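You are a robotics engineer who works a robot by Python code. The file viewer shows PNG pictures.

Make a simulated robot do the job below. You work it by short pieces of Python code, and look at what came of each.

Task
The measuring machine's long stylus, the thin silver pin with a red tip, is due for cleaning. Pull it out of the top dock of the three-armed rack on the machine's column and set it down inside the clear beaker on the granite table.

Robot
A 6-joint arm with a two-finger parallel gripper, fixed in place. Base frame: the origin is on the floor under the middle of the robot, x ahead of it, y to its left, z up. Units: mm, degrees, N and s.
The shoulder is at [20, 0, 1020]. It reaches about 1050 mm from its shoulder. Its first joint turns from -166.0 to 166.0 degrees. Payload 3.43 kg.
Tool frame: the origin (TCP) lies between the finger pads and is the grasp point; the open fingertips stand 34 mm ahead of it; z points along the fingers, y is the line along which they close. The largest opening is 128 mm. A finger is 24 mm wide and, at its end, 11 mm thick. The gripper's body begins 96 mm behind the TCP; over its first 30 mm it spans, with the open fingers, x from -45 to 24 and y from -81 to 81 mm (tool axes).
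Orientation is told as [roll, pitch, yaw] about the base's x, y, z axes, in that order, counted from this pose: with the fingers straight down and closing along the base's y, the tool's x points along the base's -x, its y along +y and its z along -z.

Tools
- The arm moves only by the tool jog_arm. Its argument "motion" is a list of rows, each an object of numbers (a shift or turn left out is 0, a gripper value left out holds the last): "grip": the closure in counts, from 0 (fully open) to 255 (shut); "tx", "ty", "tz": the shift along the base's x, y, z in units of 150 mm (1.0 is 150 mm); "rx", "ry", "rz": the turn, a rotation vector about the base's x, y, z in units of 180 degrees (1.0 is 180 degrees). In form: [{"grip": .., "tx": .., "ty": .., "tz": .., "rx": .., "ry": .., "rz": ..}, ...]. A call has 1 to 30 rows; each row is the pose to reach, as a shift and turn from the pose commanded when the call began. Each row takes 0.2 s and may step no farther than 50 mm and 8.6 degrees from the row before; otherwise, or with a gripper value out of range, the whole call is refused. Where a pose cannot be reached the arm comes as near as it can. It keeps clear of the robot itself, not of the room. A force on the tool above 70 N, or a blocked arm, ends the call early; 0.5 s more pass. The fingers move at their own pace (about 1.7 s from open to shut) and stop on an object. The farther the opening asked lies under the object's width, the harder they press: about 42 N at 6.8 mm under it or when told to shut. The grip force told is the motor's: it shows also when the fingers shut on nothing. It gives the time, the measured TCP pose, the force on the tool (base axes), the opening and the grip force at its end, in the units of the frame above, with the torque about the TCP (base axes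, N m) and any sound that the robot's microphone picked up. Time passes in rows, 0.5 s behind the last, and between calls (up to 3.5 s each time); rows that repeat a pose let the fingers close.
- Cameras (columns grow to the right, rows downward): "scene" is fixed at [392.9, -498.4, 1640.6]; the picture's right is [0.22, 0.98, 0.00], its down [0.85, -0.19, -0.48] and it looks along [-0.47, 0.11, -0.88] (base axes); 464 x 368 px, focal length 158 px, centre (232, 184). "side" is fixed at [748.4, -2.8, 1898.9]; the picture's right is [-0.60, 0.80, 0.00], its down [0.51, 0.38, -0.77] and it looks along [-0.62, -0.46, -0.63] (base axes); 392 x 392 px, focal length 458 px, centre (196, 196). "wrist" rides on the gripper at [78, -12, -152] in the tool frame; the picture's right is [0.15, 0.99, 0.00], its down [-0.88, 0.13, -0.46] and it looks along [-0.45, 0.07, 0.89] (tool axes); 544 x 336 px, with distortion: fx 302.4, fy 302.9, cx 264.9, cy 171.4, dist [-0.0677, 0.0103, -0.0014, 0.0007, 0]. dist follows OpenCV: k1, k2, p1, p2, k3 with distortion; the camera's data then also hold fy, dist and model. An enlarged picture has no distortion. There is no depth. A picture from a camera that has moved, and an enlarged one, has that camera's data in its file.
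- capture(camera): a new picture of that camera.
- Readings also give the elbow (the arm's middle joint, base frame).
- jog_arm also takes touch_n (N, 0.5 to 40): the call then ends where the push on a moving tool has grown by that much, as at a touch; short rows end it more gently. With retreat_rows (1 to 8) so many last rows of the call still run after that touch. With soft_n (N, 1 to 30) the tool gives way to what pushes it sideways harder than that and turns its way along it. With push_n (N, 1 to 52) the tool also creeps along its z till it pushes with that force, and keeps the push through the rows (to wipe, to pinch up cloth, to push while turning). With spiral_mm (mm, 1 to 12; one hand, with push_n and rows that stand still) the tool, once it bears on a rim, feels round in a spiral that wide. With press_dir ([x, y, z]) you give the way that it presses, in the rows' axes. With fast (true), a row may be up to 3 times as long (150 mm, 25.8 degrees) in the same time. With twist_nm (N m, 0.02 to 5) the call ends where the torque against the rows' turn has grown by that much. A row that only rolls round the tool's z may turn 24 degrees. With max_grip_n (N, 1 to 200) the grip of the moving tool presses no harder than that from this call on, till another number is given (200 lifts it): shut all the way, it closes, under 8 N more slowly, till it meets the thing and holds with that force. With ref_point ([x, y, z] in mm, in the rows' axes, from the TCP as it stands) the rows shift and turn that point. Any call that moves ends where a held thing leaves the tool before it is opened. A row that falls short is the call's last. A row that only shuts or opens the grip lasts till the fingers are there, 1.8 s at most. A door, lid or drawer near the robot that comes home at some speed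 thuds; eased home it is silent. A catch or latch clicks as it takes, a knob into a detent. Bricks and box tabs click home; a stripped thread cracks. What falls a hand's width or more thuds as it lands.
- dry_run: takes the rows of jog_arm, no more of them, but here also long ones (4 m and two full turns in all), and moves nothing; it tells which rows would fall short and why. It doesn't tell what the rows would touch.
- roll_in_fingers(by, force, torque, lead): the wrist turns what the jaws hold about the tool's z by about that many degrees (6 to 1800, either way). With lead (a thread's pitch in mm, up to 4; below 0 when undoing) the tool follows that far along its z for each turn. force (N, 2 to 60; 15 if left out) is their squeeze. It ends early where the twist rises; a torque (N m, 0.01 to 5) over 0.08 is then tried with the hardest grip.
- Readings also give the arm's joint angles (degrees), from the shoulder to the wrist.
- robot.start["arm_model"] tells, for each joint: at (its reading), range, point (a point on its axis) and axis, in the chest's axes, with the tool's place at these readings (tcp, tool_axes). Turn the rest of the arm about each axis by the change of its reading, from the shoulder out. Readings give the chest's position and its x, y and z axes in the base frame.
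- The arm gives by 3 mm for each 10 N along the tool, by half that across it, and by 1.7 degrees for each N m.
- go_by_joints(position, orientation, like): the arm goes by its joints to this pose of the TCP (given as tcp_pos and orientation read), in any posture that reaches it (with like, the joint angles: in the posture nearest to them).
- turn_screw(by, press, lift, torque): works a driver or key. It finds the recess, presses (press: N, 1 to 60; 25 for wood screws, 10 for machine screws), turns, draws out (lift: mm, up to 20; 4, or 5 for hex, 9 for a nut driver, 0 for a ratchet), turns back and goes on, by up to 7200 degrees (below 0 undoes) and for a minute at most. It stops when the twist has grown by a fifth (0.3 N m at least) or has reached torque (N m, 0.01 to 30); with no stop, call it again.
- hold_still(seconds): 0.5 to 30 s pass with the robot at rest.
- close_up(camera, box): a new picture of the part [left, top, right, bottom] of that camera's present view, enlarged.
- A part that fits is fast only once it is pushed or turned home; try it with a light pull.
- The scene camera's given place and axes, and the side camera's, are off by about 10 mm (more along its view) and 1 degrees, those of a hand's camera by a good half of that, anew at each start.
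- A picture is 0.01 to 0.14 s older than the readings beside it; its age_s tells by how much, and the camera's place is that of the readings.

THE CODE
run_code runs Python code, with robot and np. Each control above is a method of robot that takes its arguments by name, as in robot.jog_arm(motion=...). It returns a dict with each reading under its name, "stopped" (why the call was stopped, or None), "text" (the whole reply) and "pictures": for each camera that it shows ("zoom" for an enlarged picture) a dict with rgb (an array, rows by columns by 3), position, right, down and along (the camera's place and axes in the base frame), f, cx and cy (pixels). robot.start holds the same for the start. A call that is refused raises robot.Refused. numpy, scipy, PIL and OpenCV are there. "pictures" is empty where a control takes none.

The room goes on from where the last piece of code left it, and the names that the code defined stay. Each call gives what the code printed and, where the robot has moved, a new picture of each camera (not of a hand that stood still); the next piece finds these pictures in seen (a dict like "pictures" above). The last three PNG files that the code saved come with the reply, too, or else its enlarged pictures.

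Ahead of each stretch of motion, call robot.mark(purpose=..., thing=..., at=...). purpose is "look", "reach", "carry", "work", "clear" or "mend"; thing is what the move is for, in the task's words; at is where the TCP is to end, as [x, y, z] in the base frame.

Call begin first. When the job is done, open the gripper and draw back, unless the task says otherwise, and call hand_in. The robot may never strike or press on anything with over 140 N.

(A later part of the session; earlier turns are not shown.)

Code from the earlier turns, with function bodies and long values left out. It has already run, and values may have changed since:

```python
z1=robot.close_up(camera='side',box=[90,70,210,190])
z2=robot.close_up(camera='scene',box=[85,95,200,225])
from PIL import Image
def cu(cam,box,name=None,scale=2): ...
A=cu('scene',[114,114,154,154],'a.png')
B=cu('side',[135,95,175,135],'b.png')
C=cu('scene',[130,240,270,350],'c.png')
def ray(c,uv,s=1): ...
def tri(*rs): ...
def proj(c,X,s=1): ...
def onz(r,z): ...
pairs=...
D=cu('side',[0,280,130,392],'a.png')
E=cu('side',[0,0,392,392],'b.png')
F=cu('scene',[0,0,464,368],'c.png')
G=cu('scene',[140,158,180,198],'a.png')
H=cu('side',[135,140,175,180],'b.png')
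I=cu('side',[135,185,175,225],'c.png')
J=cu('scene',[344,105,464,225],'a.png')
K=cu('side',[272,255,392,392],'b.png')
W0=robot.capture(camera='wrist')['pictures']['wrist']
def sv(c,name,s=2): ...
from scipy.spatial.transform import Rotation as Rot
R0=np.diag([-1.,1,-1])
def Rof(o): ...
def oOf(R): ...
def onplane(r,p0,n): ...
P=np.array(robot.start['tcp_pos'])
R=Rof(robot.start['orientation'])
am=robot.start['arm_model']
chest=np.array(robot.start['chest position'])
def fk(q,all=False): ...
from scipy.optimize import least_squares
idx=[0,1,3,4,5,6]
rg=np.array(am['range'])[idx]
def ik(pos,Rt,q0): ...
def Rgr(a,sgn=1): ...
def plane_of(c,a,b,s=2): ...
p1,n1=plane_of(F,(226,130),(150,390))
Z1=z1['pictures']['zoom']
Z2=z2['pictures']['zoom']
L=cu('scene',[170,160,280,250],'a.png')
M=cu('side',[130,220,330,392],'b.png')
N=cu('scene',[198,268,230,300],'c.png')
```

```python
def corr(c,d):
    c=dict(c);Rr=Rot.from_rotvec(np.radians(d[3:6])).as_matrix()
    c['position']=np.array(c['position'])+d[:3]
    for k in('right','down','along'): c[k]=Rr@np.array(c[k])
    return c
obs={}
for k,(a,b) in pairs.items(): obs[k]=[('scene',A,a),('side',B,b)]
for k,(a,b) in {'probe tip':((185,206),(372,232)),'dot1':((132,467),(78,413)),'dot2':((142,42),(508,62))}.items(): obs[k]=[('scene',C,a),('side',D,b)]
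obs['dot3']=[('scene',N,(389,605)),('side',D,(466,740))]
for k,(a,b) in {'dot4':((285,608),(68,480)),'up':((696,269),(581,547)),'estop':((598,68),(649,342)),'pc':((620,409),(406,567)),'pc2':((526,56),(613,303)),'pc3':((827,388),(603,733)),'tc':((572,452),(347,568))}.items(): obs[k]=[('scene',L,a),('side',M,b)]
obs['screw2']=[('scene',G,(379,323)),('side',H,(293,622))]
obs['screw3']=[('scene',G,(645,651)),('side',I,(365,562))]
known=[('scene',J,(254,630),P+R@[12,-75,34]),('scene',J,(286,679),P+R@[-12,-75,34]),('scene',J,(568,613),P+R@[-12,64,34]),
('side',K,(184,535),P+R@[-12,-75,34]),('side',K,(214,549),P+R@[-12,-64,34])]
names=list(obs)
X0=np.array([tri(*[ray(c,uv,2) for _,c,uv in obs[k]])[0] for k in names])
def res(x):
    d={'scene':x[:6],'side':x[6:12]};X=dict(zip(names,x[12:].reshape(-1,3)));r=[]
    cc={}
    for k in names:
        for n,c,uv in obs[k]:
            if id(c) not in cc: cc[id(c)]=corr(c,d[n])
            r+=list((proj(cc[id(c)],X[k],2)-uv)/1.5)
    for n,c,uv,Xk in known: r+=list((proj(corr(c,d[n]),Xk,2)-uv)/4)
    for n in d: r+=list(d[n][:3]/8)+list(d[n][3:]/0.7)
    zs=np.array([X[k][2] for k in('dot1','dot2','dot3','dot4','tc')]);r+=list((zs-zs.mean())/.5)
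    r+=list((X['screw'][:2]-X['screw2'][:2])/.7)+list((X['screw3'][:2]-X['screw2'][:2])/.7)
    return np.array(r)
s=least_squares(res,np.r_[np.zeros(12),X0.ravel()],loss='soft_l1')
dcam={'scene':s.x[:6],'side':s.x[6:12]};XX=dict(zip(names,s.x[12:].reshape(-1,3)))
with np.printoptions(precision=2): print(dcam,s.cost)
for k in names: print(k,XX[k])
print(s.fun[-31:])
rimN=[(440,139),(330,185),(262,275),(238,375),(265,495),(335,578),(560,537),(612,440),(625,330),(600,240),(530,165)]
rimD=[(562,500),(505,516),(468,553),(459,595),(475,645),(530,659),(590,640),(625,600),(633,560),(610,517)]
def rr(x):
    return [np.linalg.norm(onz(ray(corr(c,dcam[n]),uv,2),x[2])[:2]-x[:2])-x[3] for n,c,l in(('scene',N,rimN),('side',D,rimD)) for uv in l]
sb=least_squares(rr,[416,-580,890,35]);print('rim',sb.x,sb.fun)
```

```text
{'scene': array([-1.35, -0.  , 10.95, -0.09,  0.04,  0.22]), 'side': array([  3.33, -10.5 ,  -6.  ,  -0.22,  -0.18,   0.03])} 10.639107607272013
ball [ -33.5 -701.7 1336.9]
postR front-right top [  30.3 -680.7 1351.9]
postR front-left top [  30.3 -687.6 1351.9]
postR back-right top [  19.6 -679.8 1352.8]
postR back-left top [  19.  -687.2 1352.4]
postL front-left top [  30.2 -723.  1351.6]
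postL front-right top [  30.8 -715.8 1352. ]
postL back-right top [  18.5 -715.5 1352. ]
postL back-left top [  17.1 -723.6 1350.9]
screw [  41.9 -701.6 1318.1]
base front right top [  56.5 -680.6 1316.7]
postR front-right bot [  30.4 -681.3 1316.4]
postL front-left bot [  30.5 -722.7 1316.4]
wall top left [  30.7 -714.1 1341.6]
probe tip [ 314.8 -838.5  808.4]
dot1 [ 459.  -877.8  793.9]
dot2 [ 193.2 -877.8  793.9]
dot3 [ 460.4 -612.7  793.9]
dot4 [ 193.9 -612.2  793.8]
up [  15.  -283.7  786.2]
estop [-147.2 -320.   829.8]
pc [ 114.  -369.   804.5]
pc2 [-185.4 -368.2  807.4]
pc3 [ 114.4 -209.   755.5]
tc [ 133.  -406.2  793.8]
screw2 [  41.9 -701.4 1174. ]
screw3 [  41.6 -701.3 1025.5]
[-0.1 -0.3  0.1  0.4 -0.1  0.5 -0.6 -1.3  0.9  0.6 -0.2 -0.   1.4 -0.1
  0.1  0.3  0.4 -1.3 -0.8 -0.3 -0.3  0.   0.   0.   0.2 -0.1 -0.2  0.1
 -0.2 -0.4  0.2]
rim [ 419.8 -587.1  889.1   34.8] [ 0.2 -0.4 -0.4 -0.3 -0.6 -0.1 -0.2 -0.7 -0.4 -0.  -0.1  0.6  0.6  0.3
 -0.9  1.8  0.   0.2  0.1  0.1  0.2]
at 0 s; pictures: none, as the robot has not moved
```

```python
cmdP=P.copy();cmdR=R.copy()
def mkrows(poses,grips=None):
    rows=[]
    for i,(p,Rr) in enumerate(poses):
        t=(np.array(p)-cmdP)/150;r=Rot.from_matrix(Rr@cmdR.T).as_rotvec()/np.pi
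        row=dict(zip(('tx','ty','tz','rx','ry','rz'),map(float,np.r_[t,r])))
        if grips is not None: row['grip']=float(grips[i])
        rows.append(row)
    return rows
def steps(poses):
    pp=[(cmdP,cmdR)]+list(poses)
    return max(np.linalg.norm(a[0]-b[0]) for a,b in zip(pp,pp[1:])),max(np.degrees(Rot.from_matrix(a[1]@b[1].T).magnitude()) for a,b in zip(pp,pp[1:]))
def go(poses,grips=None,**kw):
    global cmdP,cmdR,last
    last=robot.jog_arm(motion=mkrows(poses,grips),**kw)
    if last['stopped']: cmdP=np.array(last['tcp_pos']);cmdR=Rof(last['orientation'])
    else: cmdP=np.array(poses[-1][0],float);cmdR=poses[-1][1].copy()
    print(last['text']);return last
def ease(n,r=.2):
    t=(np.arange(n)+.5)/n;v=np.minimum(1,np.minimum(t,1-t)/r);v=np.sin(v*np.pi/2);return np.cumsum(v)/v.sum()
def bez(cp,us):
    from scipy.special import comb
    cp=np.array(cp,float);n=len(cp)-1;t=np.linspace(0,1,1000)[:,None]
    c=sum(comb(n,i)*t**i*(1-t)**(n-i)*cp[i] for i in range(n+1))
    s=np.r_[0,np.cumsum(np.linalg.norm(np.diff(c,axis=0),axis=1))];s/=s[-1]
    return np.array([np.interp(us,s,c[:,k]) for k in range(3)]).T
def slerp(Ra,Rb,u): return Rot.from_rotvec(u*Rot.from_matrix(Rb@Ra.T).as_rotvec()).as_matrix()@Ra
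Rg=Rgr(22);tipg=np.array([1,-698.,1337]);pg=tipg-34*Rg[:,2];pre=pg-55*Rg[:,2]
print(pg,pre,oOf(Rg))
us=ease(30)
pts=bez([cmdP,[270,-380,1300],[-100,-400,1337],pre],us)
poses=[(p,slerp(cmdR,Rg,u)) for p,u in zip(pts,us)]
print(steps(poses))
q=np.array(robot.start['joint angles'])
for p,Rr in poses:
    q,e=ik(p,Rr,q);_,_,jp=fk(q,True);print(p,'tip',p+34*Rr[:,2],q,round(e,1),'elb',jp[3],'wr',jp[5])
grips=np.round(175*np.clip(us*1.3,0,1))
print(robot.dry_run(motion=mkrows(poses,grips))['text'])
```

```text
[ -30.5 -685.3 1337. ] [ -81.5 -664.7 1337. ] [  90.    0. -112.]
(np.float64(29.275311110710046), np.float64(5.1941807219975304))
[ 328.   -74.4 1282.3] tip [ 328.3  -74.3 1248.3] [ 13.8 -16.    0.   94.4   0.4 101.1 -13.2] 0.0 elb [ -48.6   16.2 1413.4] wr [ 325.7  -75.6 1533.3]
[ 325.6  -85.4 1283. ] tip [ 326.7  -84.7 1249. ] [ 16.8 -16.5   0.   94.7   1.6 100.3 -14.7] 0.0 elb [ -50.9   20.8 1412.7] wr [ 317.7  -90.2 1533.8]
[ 321.3 -102.6 1284.1] tip [ 323.6 -101.2 1250.2] [ 21.6 -17.2   0.   95.2   3.7  99.2 -17.1] 0.0 elb [ -53.3   28.5 1411.8] wr [ 304.3 -113.  1534.3]
[ 314.4 -124.8 1285.6] tip [ 318.4 -122.5 1251.9] [ 28.  -17.9   0.   95.8   6.6  98.  -20.4] 0.0 elb [ -53.8   38.8 1410.8] wr [ 285.4 -141.8 1534.3]
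[ 304.8 -150.  1287.5] tip [ 310.7 -146.7 1254.2] [ 35.7 -18.4   0.   96.2  10.4  97.1 -24.5] 0.0 elb [ -50.6   50.4 1410.1] wr [ 261.4 -174.  1533.6]
[ 292.5 -176.1 1289.8] tip [ 300.5 -172.  1257. ] [ 44.1 -18.5   0.   96.6  14.6  96.7 -28.8] 0.0 elb [ -43.1   60.8 1409.9] wr [ 233.5 -206.7 1531.8]
[ 278.  -201.5 1292.2] tip [ 288.2 -196.6 1260.1] [ 52.4 -18.2   0.   96.8  19.   96.9 -33. ] 0.0 elb [ -32.4   67.8 1410.3] wr [ 203.3 -237.5 1529. ]
[ 261.8 -225.7 1294.7] tip [ 274.1 -220.2 1263.4] [ 60.4 -17.6   0.   96.8  23.4  97.6 -36.9] 0.0 elb [ -20.    70.5 1411.3] wr [ 171.3 -266.1 1525.3]
[ 244.  -248.8 1297.3] tip [ 258.4 -242.9 1267. ] [ 68.1 -16.5   0.   96.7  27.6  98.9 -40.4] 0.0 elb [  -7.4   68.5 1412.8] wr [ 137.9 -292.4 1520.5]
[ 224.8 -270.7 1300. ] tip [ 241.2 -264.5 1270.8] [ 75.3 -15.    0.   96.3  31.5 100.5 -43.2] 0.0 elb [   4.1   61.8 1414.5] wr [ 103.4 -316.3 1514.9]
[ 204.5 -291.6 1302.7] tip [ 222.9 -285.3 1274.8] [ 82.  -13.3   0.   95.8  35.2 102.3 -45.4] 0.0 elb [  13.1   51.2 1416.3] wr [  68.2 -337.9 1508.3]
[ 183.2 -311.5 1305.4] tip [ 203.6 -305.3 1279. ] [ 88.  -11.2   0.   95.   38.7 104.2 -46.9] 0.0 elb [  19.2   37.3 1418. ] wr [  32.7 -357.4 1501. ]
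[ 161.3 -330.7 1308.2] tip [ 183.5 -324.7 1283.2] [ 93.6  -8.9   0.   94.   41.9 106.1 -47.8] 0.0 elb [  21.8   21.1 1419.2] wr [  -2.9 -374.9 1492.9]
[ 138.8 -349.3 1311. ] tip [ 162.8 -343.7 1287.5] [ 98.6  -6.3   0.   92.8  45.  108.  -48. ] 0.0 elb [  21.1    3.4 1419.8] wr [ -38.1 -390.6 1484.1]
[ 116.1 -367.5 1313.7] tip [ 141.7 -362.5 1291.9] [103.   -3.6   0.   91.4  48.1 109.8 -47.6] 0.0 elb [  17.1  -15.2 1419.5] wr [ -72.8 -404.8 1474.7]
[  93.2 -385.6 1316.4] tip [ 120.3 -381.2 1296.3] [107.   -0.7   0.   89.8  51.1 111.4 -46.5] 0.0 elb [  10.3  -34.2 1418.2] wr [-106.7 -417.6 1464.8]
[  70.3 -403.7 1319.1] tip [  98.8 -400.2 1300.8] [110.5   2.3   0.   87.9  54.1 112.7 -44.9] 0.0 elb [   1.   -53.  1415.9] wr [-139.4 -429.4 1454.5]
[  47.7 -422.1 1321.7] tip [  77.3 -419.6 1305.2] [113.5   5.4   0.   85.8  57.2 113.8 -42.6] 0.0 elb [ -10.3  -71.5 1412.3] wr [-170.8 -440.5 1443.8]
[  25.6 -441.1 1324.2] tip [  56.2 -439.8 1309.5] [116.1   8.6   0.   83.5  60.5 114.6 -39.9] 0.0 elb [ -23.1  -89.5 1407.4] wr [-200.4 -451.2 1432.9]
[   4.3 -461.  1326.7] tip [  35.8 -461.  1313.8] [118.3  11.8   0.   81.   63.8 115.  -36.6] 0.1 elb [ -36.8 -106.9 1401.2] wr [-227.9 -461.8 1421.9]
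[ -15.8 -482.2 1328.9] tip [  16.3 -483.4 1317.9] [120.1  15.1   0.   78.2  67.3 115.  -32.9] 0.0 elb [ -50.9 -123.8 1393.6] wr [-252.9 -472.8 1410.7]
[ -34.3 -504.8 1331. ] tip [  -1.7 -507.5 1321.8] [121.4  18.4   0.   75.2  70.8 114.4 -28.7] 0.0 elb [ -64.8 -140.3 1384.8] wr [-274.9 -484.5 1399.6]
[ -50.5 -529.1 1332.9] tip [ -17.6 -533.4 1325.4] [122.3  21.6   0.   72.2  74.4 113.2 -24.4] 0.0 elb [ -77.8 -156.2 1375. ] wr [-293.2 -497.3 1388.5]
[ -63.8 -555.1 1334.4] tip [ -30.8 -561.  1328.6] [122.7  24.8   0.   69.1  77.9 111.4 -19.9] 0.0 elb [ -89.3 -171.6 1364.4] wr [-307.2 -511.1 1377.4]
[ -73.6 -582.4 1335.6] tip [ -40.7 -590.  1331.4] [122.7  27.7   0.   66.2  81.2 108.9 -15.4] 0.0 elb [ -98.5 -186.3 1353.6] wr [-316.2 -525.9 1366.6]
[ -79.4 -608.8 1336.4] tip [ -46.8 -618.  1333.7] [122.3  30.1   0.   63.7  84.1 106.  -11.5] 0.0 elb [-104.8 -199.1 1343.8] wr [-320.  -540.3 1356.7]
[ -81.8 -631.8 1336.8] tip [ -49.6 -642.5 1335.2] [121.6  32.    0.   61.9  86.4 103.1  -8.3] 0.0 elb [-108.2 -209.4 1335.9] wr [-319.8 -552.9 1348.4]
[ -82.2 -649.7 1337. ] tip [ -50.3 -661.5 1336.3] [121.   33.3   0.   60.7  88.  100.6  -6. ] 0.0 elb [-109.6 -216.9 1330.3] wr [-317.5 -562.6 1342.2]
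[ -81.8 -660.8 1337. ] tip [ -50.1 -673.3 1336.8] [120.6  34.1   0.   60.   89.   99.   -4.6] 0.0 elb [-109.9 -221.3 1327. ] wr [-315.2 -568.6 1338.4]
[ -81.5 -664.7 1337. ] tip [ -50.  -677.4 1337. ] [120.4  34.3   0.   59.8  89.4  98.4  -4.2] 0.0 elb [-110.  -222.8 1325.9] wr [-314.3 -570.7 1337.1]
would fall short: row 6, 7, 8, 9, 10, 11, 12, 13, 14, 15, 16, 17, 18, 19, 20, 21, 22, 23, 24, 25, 26, 27, 28, 29, 30 (row 6: the arm would meet the robot's body; short by 20.0 mm and 4.0 degrees; another posture of the arm reaches the last pose)
at 0 s; pictures: scene, wrist, side
```

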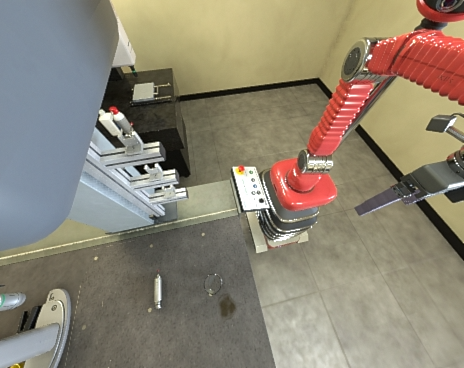

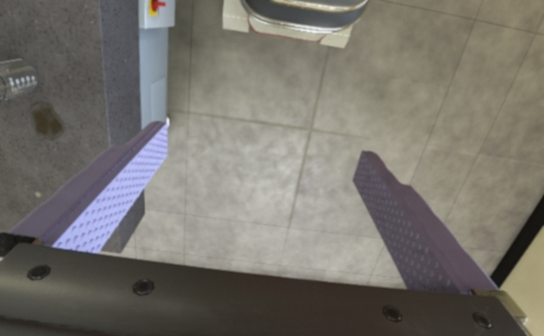

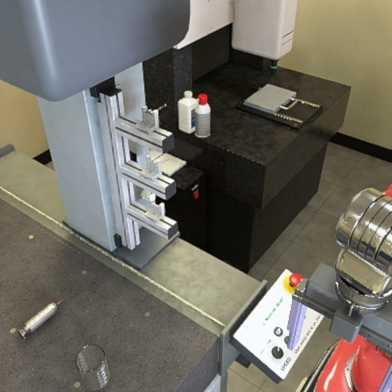

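```python
q0=np.array(robot.start['joint angles']);q1,_=ik(pre,Rg,q)
def jpath(qa,qb,Pa,Ra,Pb,Rb,us,fun):
    pa,ra=fk(qa);pb,rb=fk(qb);out=[];qs=[]
    for u in us:
        qq=qa+(qb-qa)*fun(u);p,Rr=fk(qq)
        p=p+(1-u)*(Pa-pa)+u*(Pb-pb)
        rv=(1-u)*Rot.from_matrix(Ra@ra.T).as_rotvec()+u*Rot.from_matrix(Rb@rb.T).as_rotvec()
        out.append((p,(Rot.from_rotvec(rv)*Rot.from_matrix(Rr)).as_matrix()));qs.append(qq)
    return out,qs
pts=bez([cmdP,[400,-440,1300],[-130,-440,1337],pre],us)
poses=[(p,slerp(cmdR,Rg,u**1.15)) for p,u in zip(pts,us)]
print(steps(poses))
q=q0
for p,Rr in poses:
    q,e=ik(p,Rr,q);_,_,jp=fk(q,True);print(p,'tip',p+34*Rr[:,2],q,round(e,1),'wr',jp[5])
print(robot.dry_run(motion=mkrows(poses,grips))['text'])
cu('scene',[280,0,464,190],'a.png');
```

```text
(np.float64(30.513985340947446), np.float64(5.809899803156325))
[ 329.4  -74.6 1282.3] tip [ 329.6  -74.5 1248.3] [ 13.6 -15.7   0.   94.1   0.2 101.3 -13.3] 0.0 wr [ 328.2  -75.1 1533.3]
[ 331.4  -86.1 1282.9] tip [ 332.   -85.7 1248.9] [ 16.  -15.3   0.   93.8   0.9 100.7 -14.8] 0.0 wr [ 326.8  -88.8 1533.8]
[ 333.7 -104.5 1283.8] tip [ 335.1 -103.6 1249.9] [ 20.1 -14.9   0.   93.3   2.3  99.8 -17.2] 0.0 wr [ 323.  -111.1 1534.5]
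[ 335.2 -128.6 1285.2] tip [ 337.9 -127.  1251.4] [ 25.4 -14.2   0.   92.6   4.4  98.6 -20.2] 0.0 wr [ 315.6 -140.5 1535.2]
[ 334.6 -156.7 1287. ] tip [ 338.8 -154.3 1253.4] [ 31.6 -13.4   0.   91.9   7.3  97.5 -23.5] 0.0 wr [ 303.6 -174.8 1535.4]
[ 330.8 -186.7 1289.1] tip [ 336.8 -183.4 1255.8] [ 38.3 -12.4   0.   91.1  10.7  96.6 -26.9] 0.0 wr [ 286.8 -211.  1535. ]
[ 323.5 -216.2 1291.4] tip [ 331.3 -212.1 1258.6] [ 45.1 -11.4   0.   90.4  14.5  96.2 -30.3] 0.0 wr [ 265.6 -246.3 1533.8]
[ 312.6 -244.6 1293.9] tip [ 322.4 -239.8 1261.7] [ 51.8 -10.3   0.   89.7  18.4  96.2 -33.4] 0.0 wr [ 240.4 -279.8 1531.7]
[ 298.5 -271.5 1296.5] tip [ 310.3 -266.1 1265.1] [ 58.4  -9.2   0.   89.1  22.3  96.6 -36.2] 0.0 wr [ 211.5 -310.9 1528.7]
[ 281.4 -296.6 1299.2] tip [ 295.2 -290.8 1268.7] [ 64.8  -8.    0.   88.6  26.3  97.4 -38.7] 0.0 wr [ 179.6 -339.4 1524.6]
[ 261.9 -319.9 1301.9] tip [ 277.7 -313.8 1272.4] [ 71.1  -6.6   0.   88.   30.3  98.6 -40.9] 0.0 wr [ 145.2 -365.  1519.5]
[ 240.5 -341.5 1304.6] tip [ 258.4 -335.2 1276.4] [ 77.1  -5.1   0.   87.4  34.1 100.  -42.6] 0.0 wr [ 109.  -387.7 1513.3]
[ 217.7 -361.5 1307.3] tip [ 237.5 -355.3 1280.4] [ 82.9  -3.5   0.   86.8  37.8 101.6 -43.8] 0.0 wr [  71.6 -407.7 1506.1]
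[ 193.7 -380.2 1310. ] tip [ 215.4 -374.1 1284.5] [ 88.2  -1.6   0.   86.   41.4 103.4 -44.4] 0.0 wr [  33.5 -425.  1498. ]
[ 168.9 -397.8 1312.6] tip [ 192.5 -392.1 1288.7] [ 93.3   0.4   0.   85.1  44.9 105.2 -44.6] 0.0 wr [  -4.7 -440.  1488.9]
[ 143.6 -414.6 1315.1] tip [ 168.8 -409.4 1293. ] [ 98.    2.6   0.   84.1  48.3 106.9 -44.2] 0.0 wr [ -42.7 -452.9 1478.9]
[ 117.9 -430.9 1317.6] tip [ 144.7 -426.4 1297.3] [102.3   4.9   0.   82.9  51.7 108.6 -43.2] 0.0 wr [ -80.2 -463.9 1468.2]
[  92.  -446.8 1320.1] tip [ 120.2 -443.2 1301.6] [106.2   7.4   0.   81.5  55.  110.1 -41.6] 0.0 wr [-116.8 -473.3 1456.9]
[  66.  -462.7 1322.5] tip [  95.6 -460.2 1305.9] [109.8  10.1   0.   79.9  58.4 111.4 -39.5] 0.0 wr [-152.2 -481.3 1445.1]
[  40.3 -478.9 1324.8] tip [  70.9 -477.6 1310.2] [113.   12.8   0.   78.   61.9 112.4 -36.8] 0.0 wr [-186.1 -488.5 1432.8]
[  15.  -495.8 1327.1] tip [  46.5 -495.9 1314.5] [115.8  15.7   0.   76.   65.4 113.  -33.6] 0.0 wr [-218.1 -495.1 1420.4]
[  -9.6 -513.8 1329.3] tip [  22.7 -515.4 1318.7] [118.2  18.7   0.   73.6  69.1 113.1 -29.9] 0.0 wr [-247.7 -501.8 1407.8]
[ -32.8 -533.5 1331.4] tip [  -0.  -536.8 1322.7] [120.1  21.7   0.   71.   72.8 112.7 -25.7] 0.0 wr [-274.3 -509.2 1395.2]
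[ -53.6 -555.6 1333.3] tip [ -20.7 -560.7 1326.6] [121.5  24.9   0.   68.2  76.5 111.6 -21.1] 0.0 wr [-296.8 -518.1 1382.8]
[ -70.5 -580.7 1334.9] tip [ -37.5 -587.6 1330.1] [122.3  27.9   0.   65.2  80.2 109.6 -16.4] 0.0 wr [-313.5 -529.3 1370.6]
[ -80.8 -606.8 1336.1] tip [ -48.1 -615.6 1332.9] [122.3  30.6   0.   62.6  83.4 106.9 -11.9] 0.0 wr [-322.2 -541.9 1359.5]
[ -84.5 -630.7 1336.7] tip [ -52.2 -641.1 1334.9] [121.8  32.5   0.   60.8  86.  103.8  -8.4] 0.0 wr [-323.1 -553.9 1350.1]
[ -84.  -649.2 1336.9] tip [ -52.1 -660.9 1336.1] [121.2  33.6   0.   60.1  87.9 101.   -6. ] 0.0 wr [-319.7 -563.2 1342.9]
[ -82.3 -660.8 1337. ] tip [ -50.7 -673.2 1336.8] [120.6  34.2   0.   59.8  89.   99.1  -4.6] 0.0 wr [-315.9 -568.8 1338.6]
[ -81.5 -664.7 1337. ] tip [ -50.  -677.4 1337. ] [120.4  34.3   0.   59.8  89.4  98.4  -4.2] 0.0 wr [-314.3 -570.7 1337.1]
every row is in reach
at 0 s; pictures: scene, wrist, side, a.png
```

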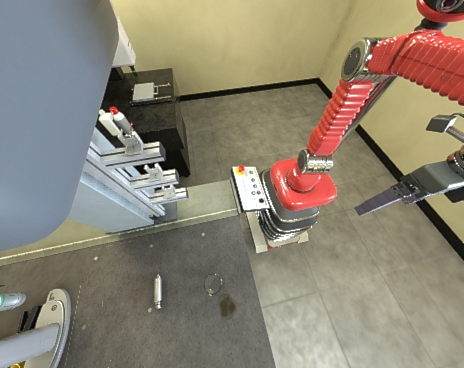

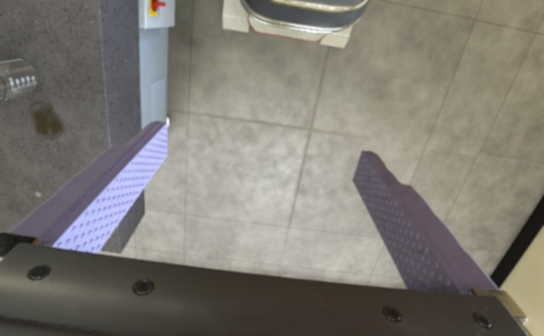

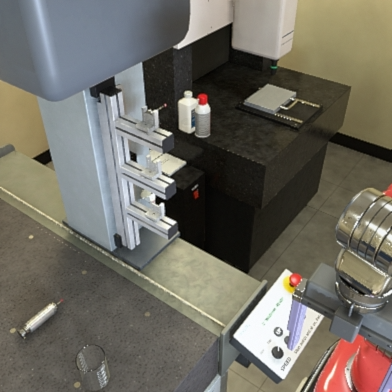

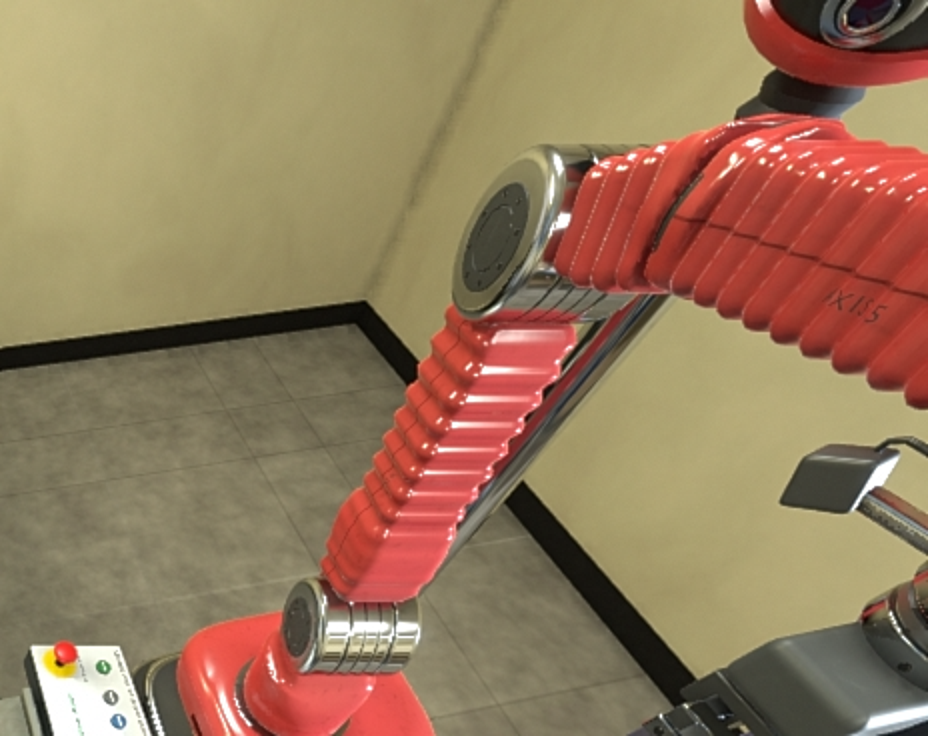

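```python
robot.mark(purpose='reach',thing='long stylus in the top dock',at=[float(v) for v in pre])
go(poses,grips)
W1=robot.capture(camera='wrist')['pictures']['wrist'];sv(W1,'a.png')
```

```text
time: 6.5
tcp_pos: [-83.5, -663.7, 1336.4]
orientation: [90.2, -0.1, -111.8]
contact_force: [0.5, -0.4, -0.8]
torque: [-0.04, 0.0, 0.05]
opening: 40.0
gripper_force: 0.0
joint angles: [120.4, 34.5, 0.0, 59.5, 89.5, 98.7, -4.1]
elbow: [-111.2, -223.9, 1325.6]
joints allow a turn about the tool's z of: [170.0, -160.0]
chest position: [0.4, -0.8, 1017.9]
chest axes: [[1.0, 0.0, 0.0002], [0.0, 1.0, 0.0001], [-0.0002, -0.0001, 1.0]]
at 7 s; pictures: scene, wrist, side, a.png
```

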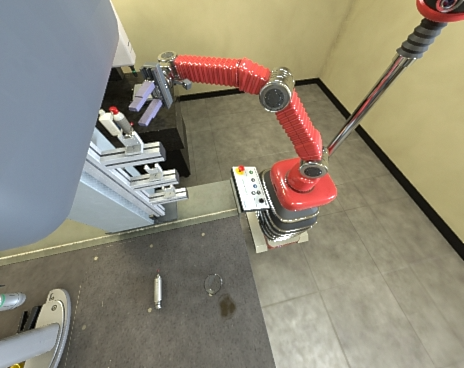

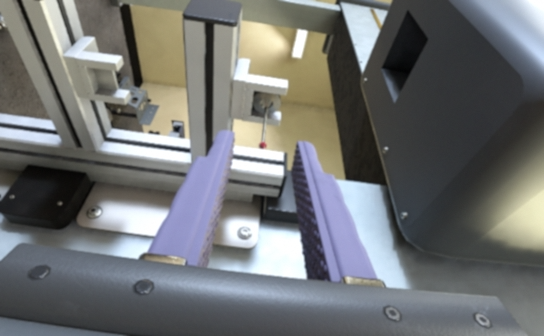

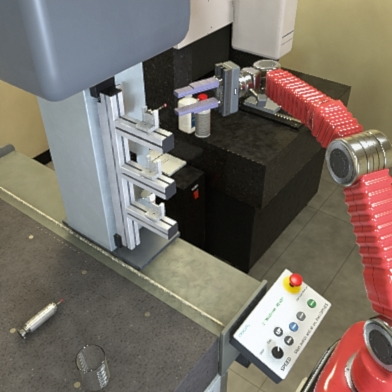

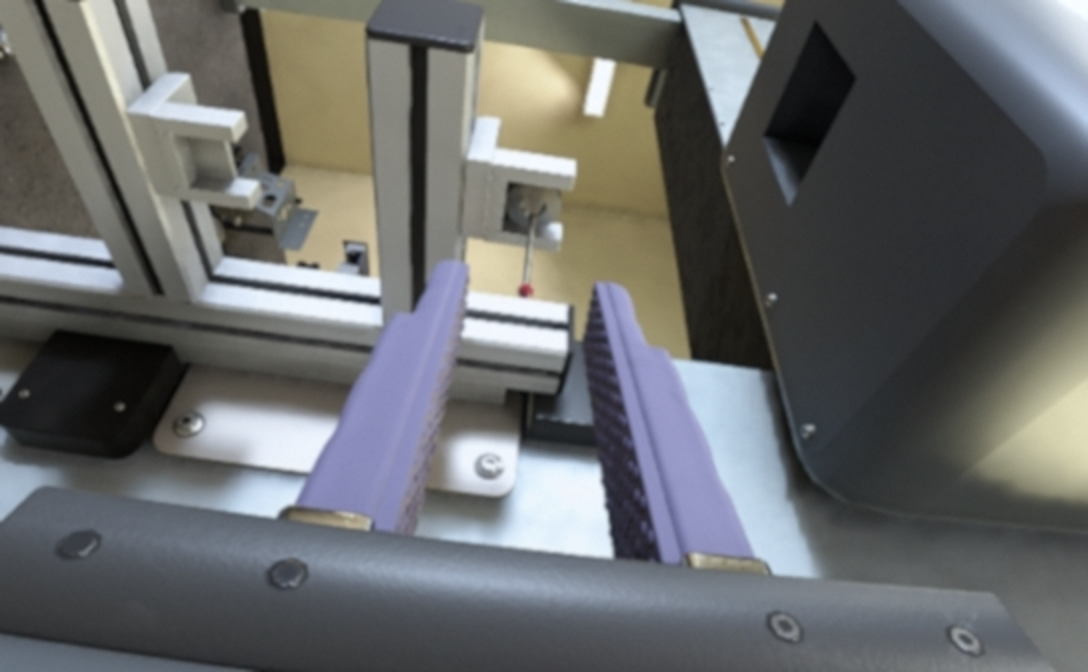

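```python
P1=np.array(last['tcp_pos']);R1=Rof(last['orientation'])
Wz=cu('wrist',[205,55,335,175],'a.png')
Sz=cu('scene',[112,80,172,150],'b.png')
Dz=cu('side',[135,65,215,145],'c.png')
```

```text
at 7 s; pictures: a.png, b.png, c.png
```

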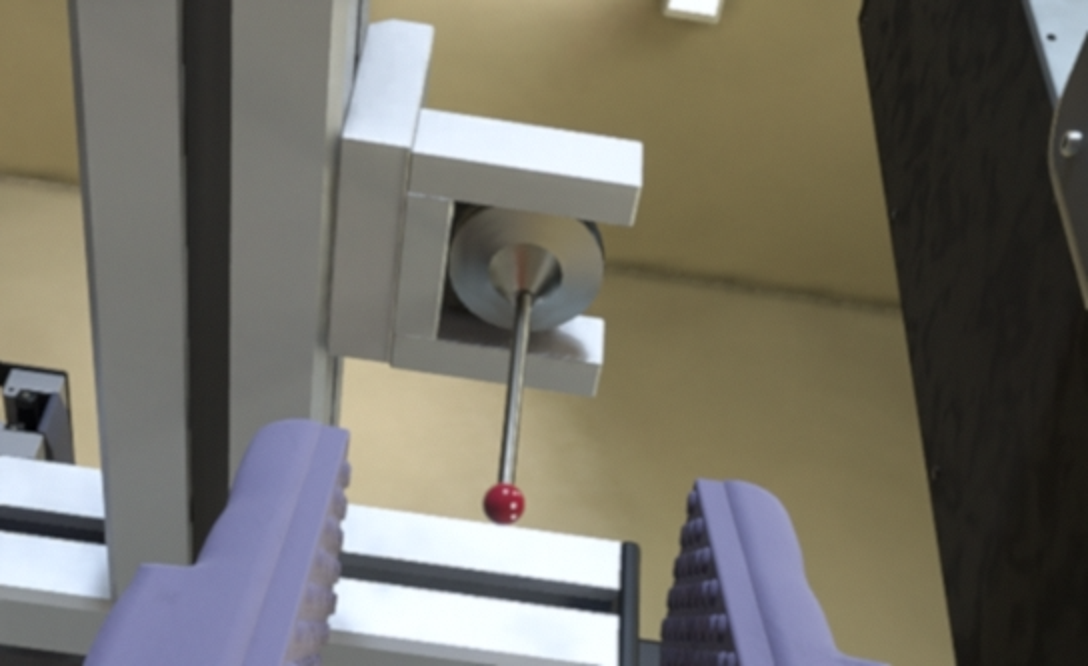

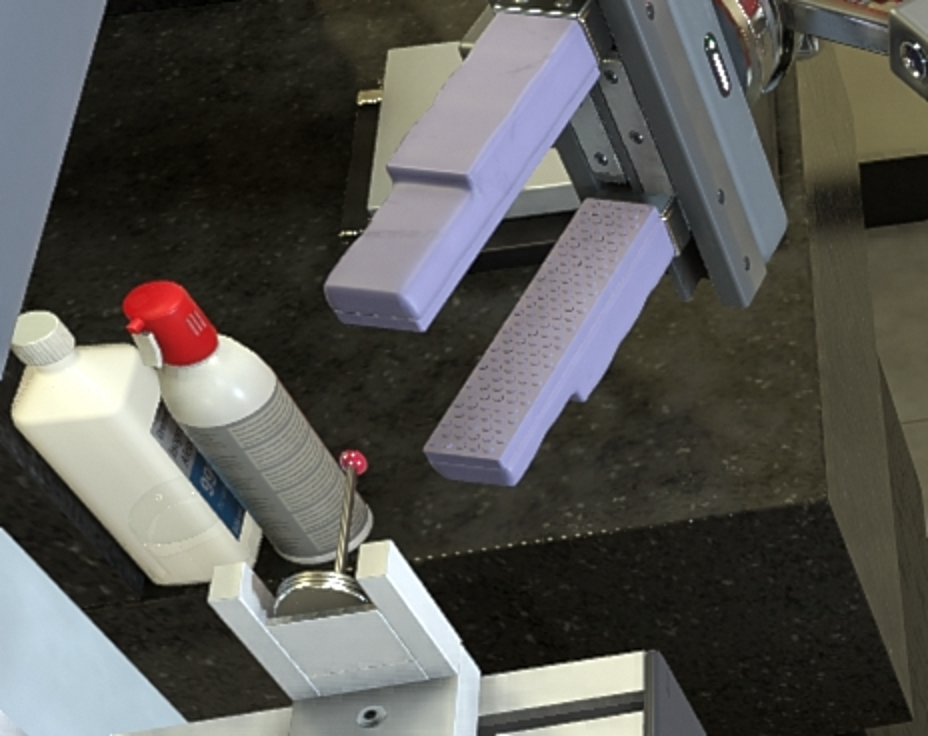

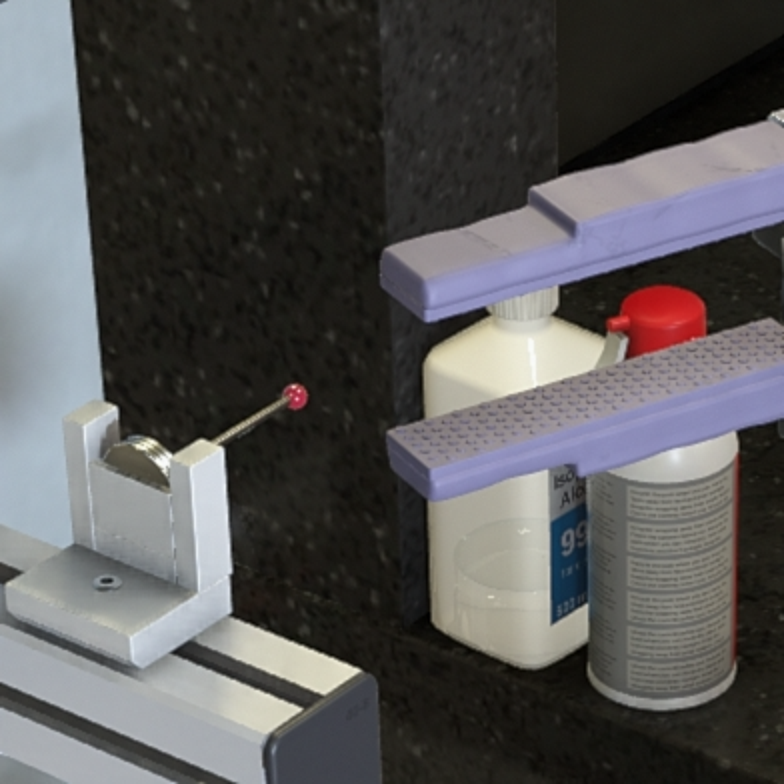

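```python
Wz2=cu('wrist',[230,70,300,155],'a.png')
Wz3=cu('wrist',[60,35,140,110],'b.png')
Wz4=cu('wrist',[240,80,290,130],'c.png')
```

```text
at 7 s; pictures: a.png, b.png, c.png
```

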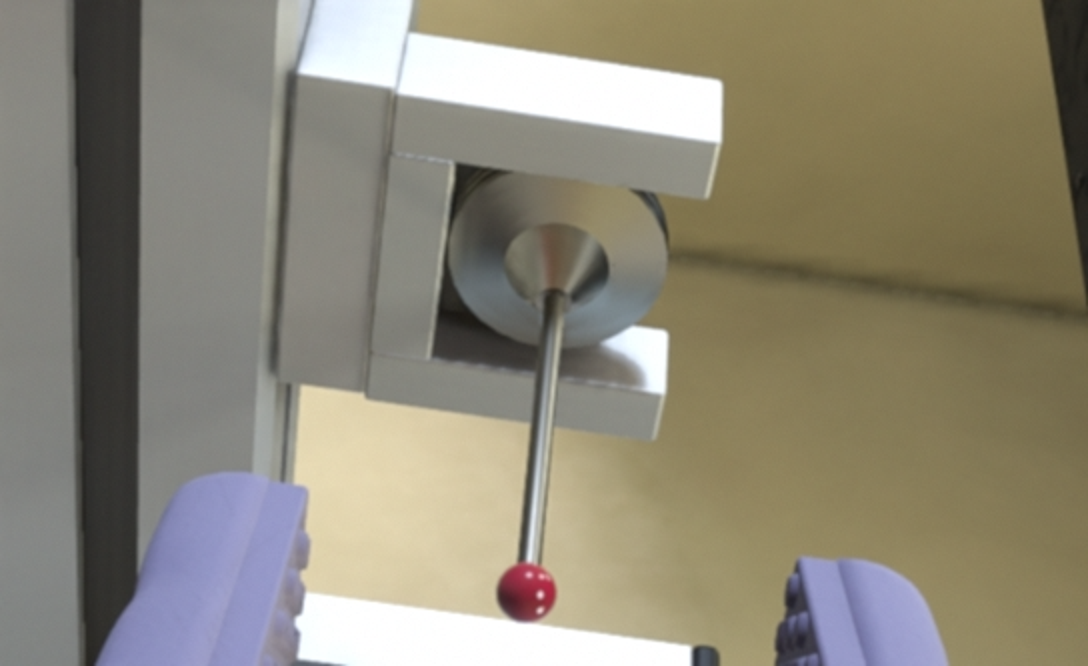

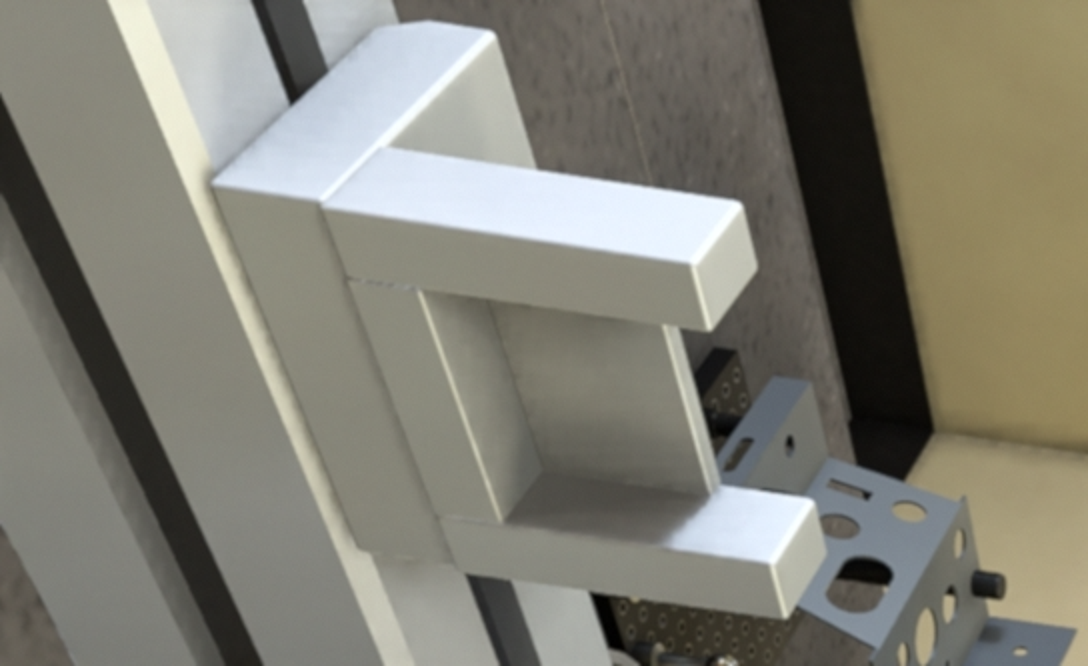

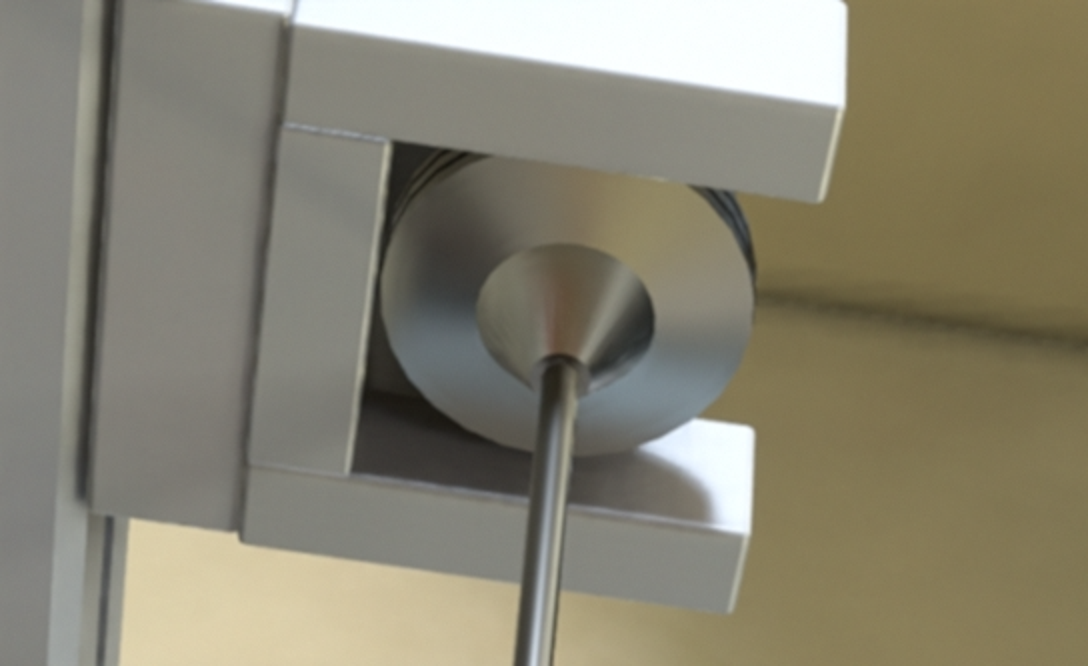

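```python
def corrw(c,d,Rt):
    return corr(c,np.r_[Rt@d[:3],Rt@d[3:6]])
for c in (Wz,Wz2,Wz3,Wz4,W1): c['Rt']=R1
W0['Rt']=R
def cc_(n,c,d): return corrw(c,d[n],c['Rt']) if n=='wrist' else corr(c,d[n])
obs['ball']+=[('wrist',Wz2,(526,591))]
obs['postR front-right top']+=[('wrist',Wz2,(723,80))]
obs['postR back-right top']+=[('wrist',Wz2,(720,143))]
obs['postR back-left top']+=[('wrist',Wz2,(709,199))]
obs['postL front-right top']+=[('wrist',Wz2,(668,330))]
obs['postL back-right top']+=[('wrist',Wz2,(665,394))]
obs['postL back-left top']+=[('wrist',Wz2,(656,440))]
# known: (cam,pic,uv,P,R,sx,y)
kn=[('scene',Sz,(425,451),P1,R1,-1,-20),('scene',Sz,(502,459),P1,R1,1,-20),('scene',Sz,(341,323),P1,R1,-1,20),('scene',Sz,(426,332),P1,R1,1,20),
('side',Dz,(387,431),P1,R1,-1,-20),('side',Dz,(430,469),P1,R1,1,-20),('side',Dz,(383,288),P1,R1,-1,20),('side',Dz,(428,323),P1,R1,1,20),
('wrist',Wz,(349,430),P1,R1,1,-20),('wrist',Wz,(696,480),P1,R1,1,20),
('wrist',W0,(724,302),P,R,1,64),('wrist',W0,(706,359),P,R,-1,64),('wrist',W0,(335,313),P,R,-1,-64),('wrist',W0,(333,246),P,R,1,-64),
('scene',J,(568,613),P,R,-1,64),('side',K,(214,549),P,R,-1,-64)]
def res2(x):
    d={'scene':x[:6],'side':x[6:12],'wrist':x[12:18]};hw,tz,gy=x[18:21];X=dict(zip(names,x[21:].reshape(-1,3)));r=[];cc={}
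    def g(n,c):
        if id(c) not in cc: cc[id(c)]=cc_(n,c,d)
        return cc[id(c)]
    for k in names:
        for n,c,uv in obs[k]: r+=list((proj(g(n,c),X[k],2)-uv)/(3 if n=='wrist' else 1.5))
    zs=np.array([X[k][2] for k in('dot1','dot2','dot3','dot4','tc')]);r+=list((zs-zs.mean())/.5)
    r+=list((X['screw'][:2]-X['screw2'][:2])/.7)+list((X['screw3'][:2]-X['screw2'][:2])/.7)
    for n in d: k=.55 if n=='wrist' else 1; r+=list(d[n][:3]/8/k)+list(d[n][3:]/0.7/k)
    r+=[(hw-12)/.5,(tz-34)/.5,(gy-.5)/.5]
    for n,c,uv,Pp,Rp,sx,y in kn: r+=list((proj(g(n,c),Pp+Rp@[sx*hw,y+np.sign(y)*gy,tz],2)-uv)/(2 if Pp is P1 or n=='wrist' else 5))
    return np.array(r)
s2=least_squares(res2,np.r_[s.x[:12],np.zeros(6),12,34,.5,s.x[12:]],loss='soft_l1')
dcam={'scene':s2.x[:6],'side':s2.x[6:12],'wrist':s2.x[12:18]};XX=dict(zip(names,s2.x[21:].reshape(-1,3)))
with np.printoptions(precision=2): print(dcam,s2.x[18:21],s2.cost)
for k in names: print(k,XX[k])
print(s2.fun[-32:])
sb=least_squares(rr,[416,-580,890,35]);print('rim',sb.x)
wz=cc_('wrist',Wz4,dcam)
for nme,uv in (('cone top',(559,378)),('cone base',(565,318)),('disc',(567,300)),('disc l',(381,285)),('disc r',(753,315))): print(nme,onplane(ray(wz,uv,2),XX['ball'],[0,1,0]))
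print('stem in scene',onz(ray(corr(A,dcam['scene']),(395,370),2),XX['ball'][2]),'side',onz(ray(corr(B,dcam['side']),(435,297),2),XX['ball'][2]))
for a,b in [((469,177),(577,222)),((388,166),(531,187)),((470,192),(577,238))]:
    print('finger step',R1.T@(tri(ray(corr(Sz,dcam['scene']),a,2),ray(corr(Dz,dcam['side']),b,2))[0]-P1))
w1=cc_('wrist',W1,dcam)
for uv in [(396,314),(350,395),(298,503),(282,511),(668,351),(712,450),(752,556),(768,563)]: print(uv,R1.T@(onplane(ray(w1,uv,2),P1+11*R1[:,0],R1[:,0])-P1))
```

```text
{'scene': array([-3.23,  4.19,  6.8 ,  0.  , -0.11,  0.21]), 'side': array([ -1.61, -12.61, -11.67,  -0.14,  -0.25,  -0.01]), 'wrist': array([3.27, 1.62, 0.47, 0.39, 0.04, 0.15])} [11.49 33.99  0.72] 22.236500818450253
ball [ -27.7 -693.4 1336.4]
postR front-right top [  35.  -672.9 1351.3]
postR front-left top [  34.7 -679.9 1351.1]
postR back-right top [  23.1 -672.9 1351.2]
postR back-left top [  23.1 -679.9 1351.2]
postL front-left top [  34.9 -714.6 1350.9]
postL front-right top [  35.4 -707.5 1351.4]
postL back-right top [  23.2 -707.4 1351.2]
postL back-left top [  23.  -714.3 1351.1]
screw [  46.2 -693.7 1317.7]
base front right top [  60.5 -673.1 1316.3]
postR front-right bot [  34.7 -673.7 1316. ]
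postL front-left bot [  35.  -714.4 1316.1]
wall top left [  35.2 -705.9 1341. ]
probe tip [ 316.  -828.6  814.2]
dot1 [ 458.4 -867.6  799.9]
dot2 [ 196.1 -867.1  799.9]
dot3 [ 460.  -605.8  800. ]
dot4 [ 196.8 -605.1  799.9]
up [  20.  -280.6  792. ]
estop [-140.4 -316.5  834.6]
pc [ 117.7 -364.9  810.2]
pc2 [-178.1 -364.   812.4]
pc3 [ 118.3 -206.7  761.8]
tc [ 136.7 -401.6  799.8]
screw2 [  46.1 -693.5 1175.2]
screw3 [  45.9 -693.4 1028.3]
[-0.3 -0.4 -1.2  0.1  1.6 -0.2 -0.4 -0.1  0.2  0.7  0.6  0.3 -0.2 -0.4
 -0.4  0.2  0.4 -0.4  0.4 -1.1 -1.1  1.1 -1.5  2.3 -1.   0.3  0.1  1.7
 -0.1  0.3  0.2 -0.2]
rim [ 419.6 -580.6  894.    34.4]
cone top [  18.8 -693.4 1336.3]
cone base [  25.4 -693.4 1336.3]
disc [  27.4 -693.4 1336.3]
disc l [  26.  -693.4 1324. ]
disc r [  28.7 -693.4 1348.9]
stem in scene [  12.9 -693.5 1336.4] side [   2.1 -694.  1336.4]
finger step [12.1 36.9 -9.6]
finger step [-11.1  37.1  -9.9]
finger step [  7.9  30.4 -12.1]
(396, 314) [ 11.  -35.6  -9. ]
(350, 395) [ 11.  -36.7 -48.8]
(298, 503) [ 11.  -36.3 -80.3]
(282, 511) [ 11.  -38.  -82.5]
(668, 351) [11.  36.5 -9.2]
(712, 450) [ 11.   37.2 -52.1]
(752, 556) [ 11.   36.5 -80.6]
(768, 563) [ 11.   38.8 -81.8]
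at 7 s; pictures: none, as the robot has not moved
```

```python
ball=XX['ball'].copy()
ent=np.array([11,ball[1],ball[2]])
pg=ent-Rg@[-2.5,0,34]
off=(cmdP-P1)*0.6
tgt=pg+off
print(pg,tgt,'ball in tool',Rg.T@(ball-pg))
us=ease(9,.35)
poses=[(cmdP+(tgt-cmdP)*u,Rg) for u in us]
robot.mark(purpose='reach',thing='long stylus in the top dock',at=[float(v) for v in tgt])
go(poses,np.round(175+40*us))
P2=np.array(last['tcp_pos']);R2=Rof(last['orientation'])
Wy=cu('wrist',[205,85,335,205],'a.png');Wy['Rt']=R2
Sy=cu('scene',[108,95,168,155],'b.png')
Dy=cu('side',[130,75,200,145],'c.png')
```

```text
[ -19.6 -678.4 1336.4] [ -18.4 -679.  1336.8] ball in tool [-17.    0.   -1.9]
time: 9.4
tcp_pos: [-21.5, -678.1, 1337.9]
orientation: [90.2, 0.0, -112.0]
contact_force: [-0.3, 0.9, -0.7]
torque: [-0.01, 0.02, -0.03]
opening: 22.0
gripper_force: 0.1
joint angles: [115.1, 31.1, 0.0, 65.0, 89.9, 92.9, -6.1]
elbow: [-82.5, -222.1, 1339.8]
joints allow a turn about the tool's z of: [170.0, -160.0]
chest position: [0.5, -0.7, 1017.9]
chest axes: [[1.0, 0.0, 0.0001], [0.0, 1.0, 0.0], [-0.0001, 0.0, 1.0]]
at 9 s; pictures: scene, wrist, side, a.png, b.png, c.png
```

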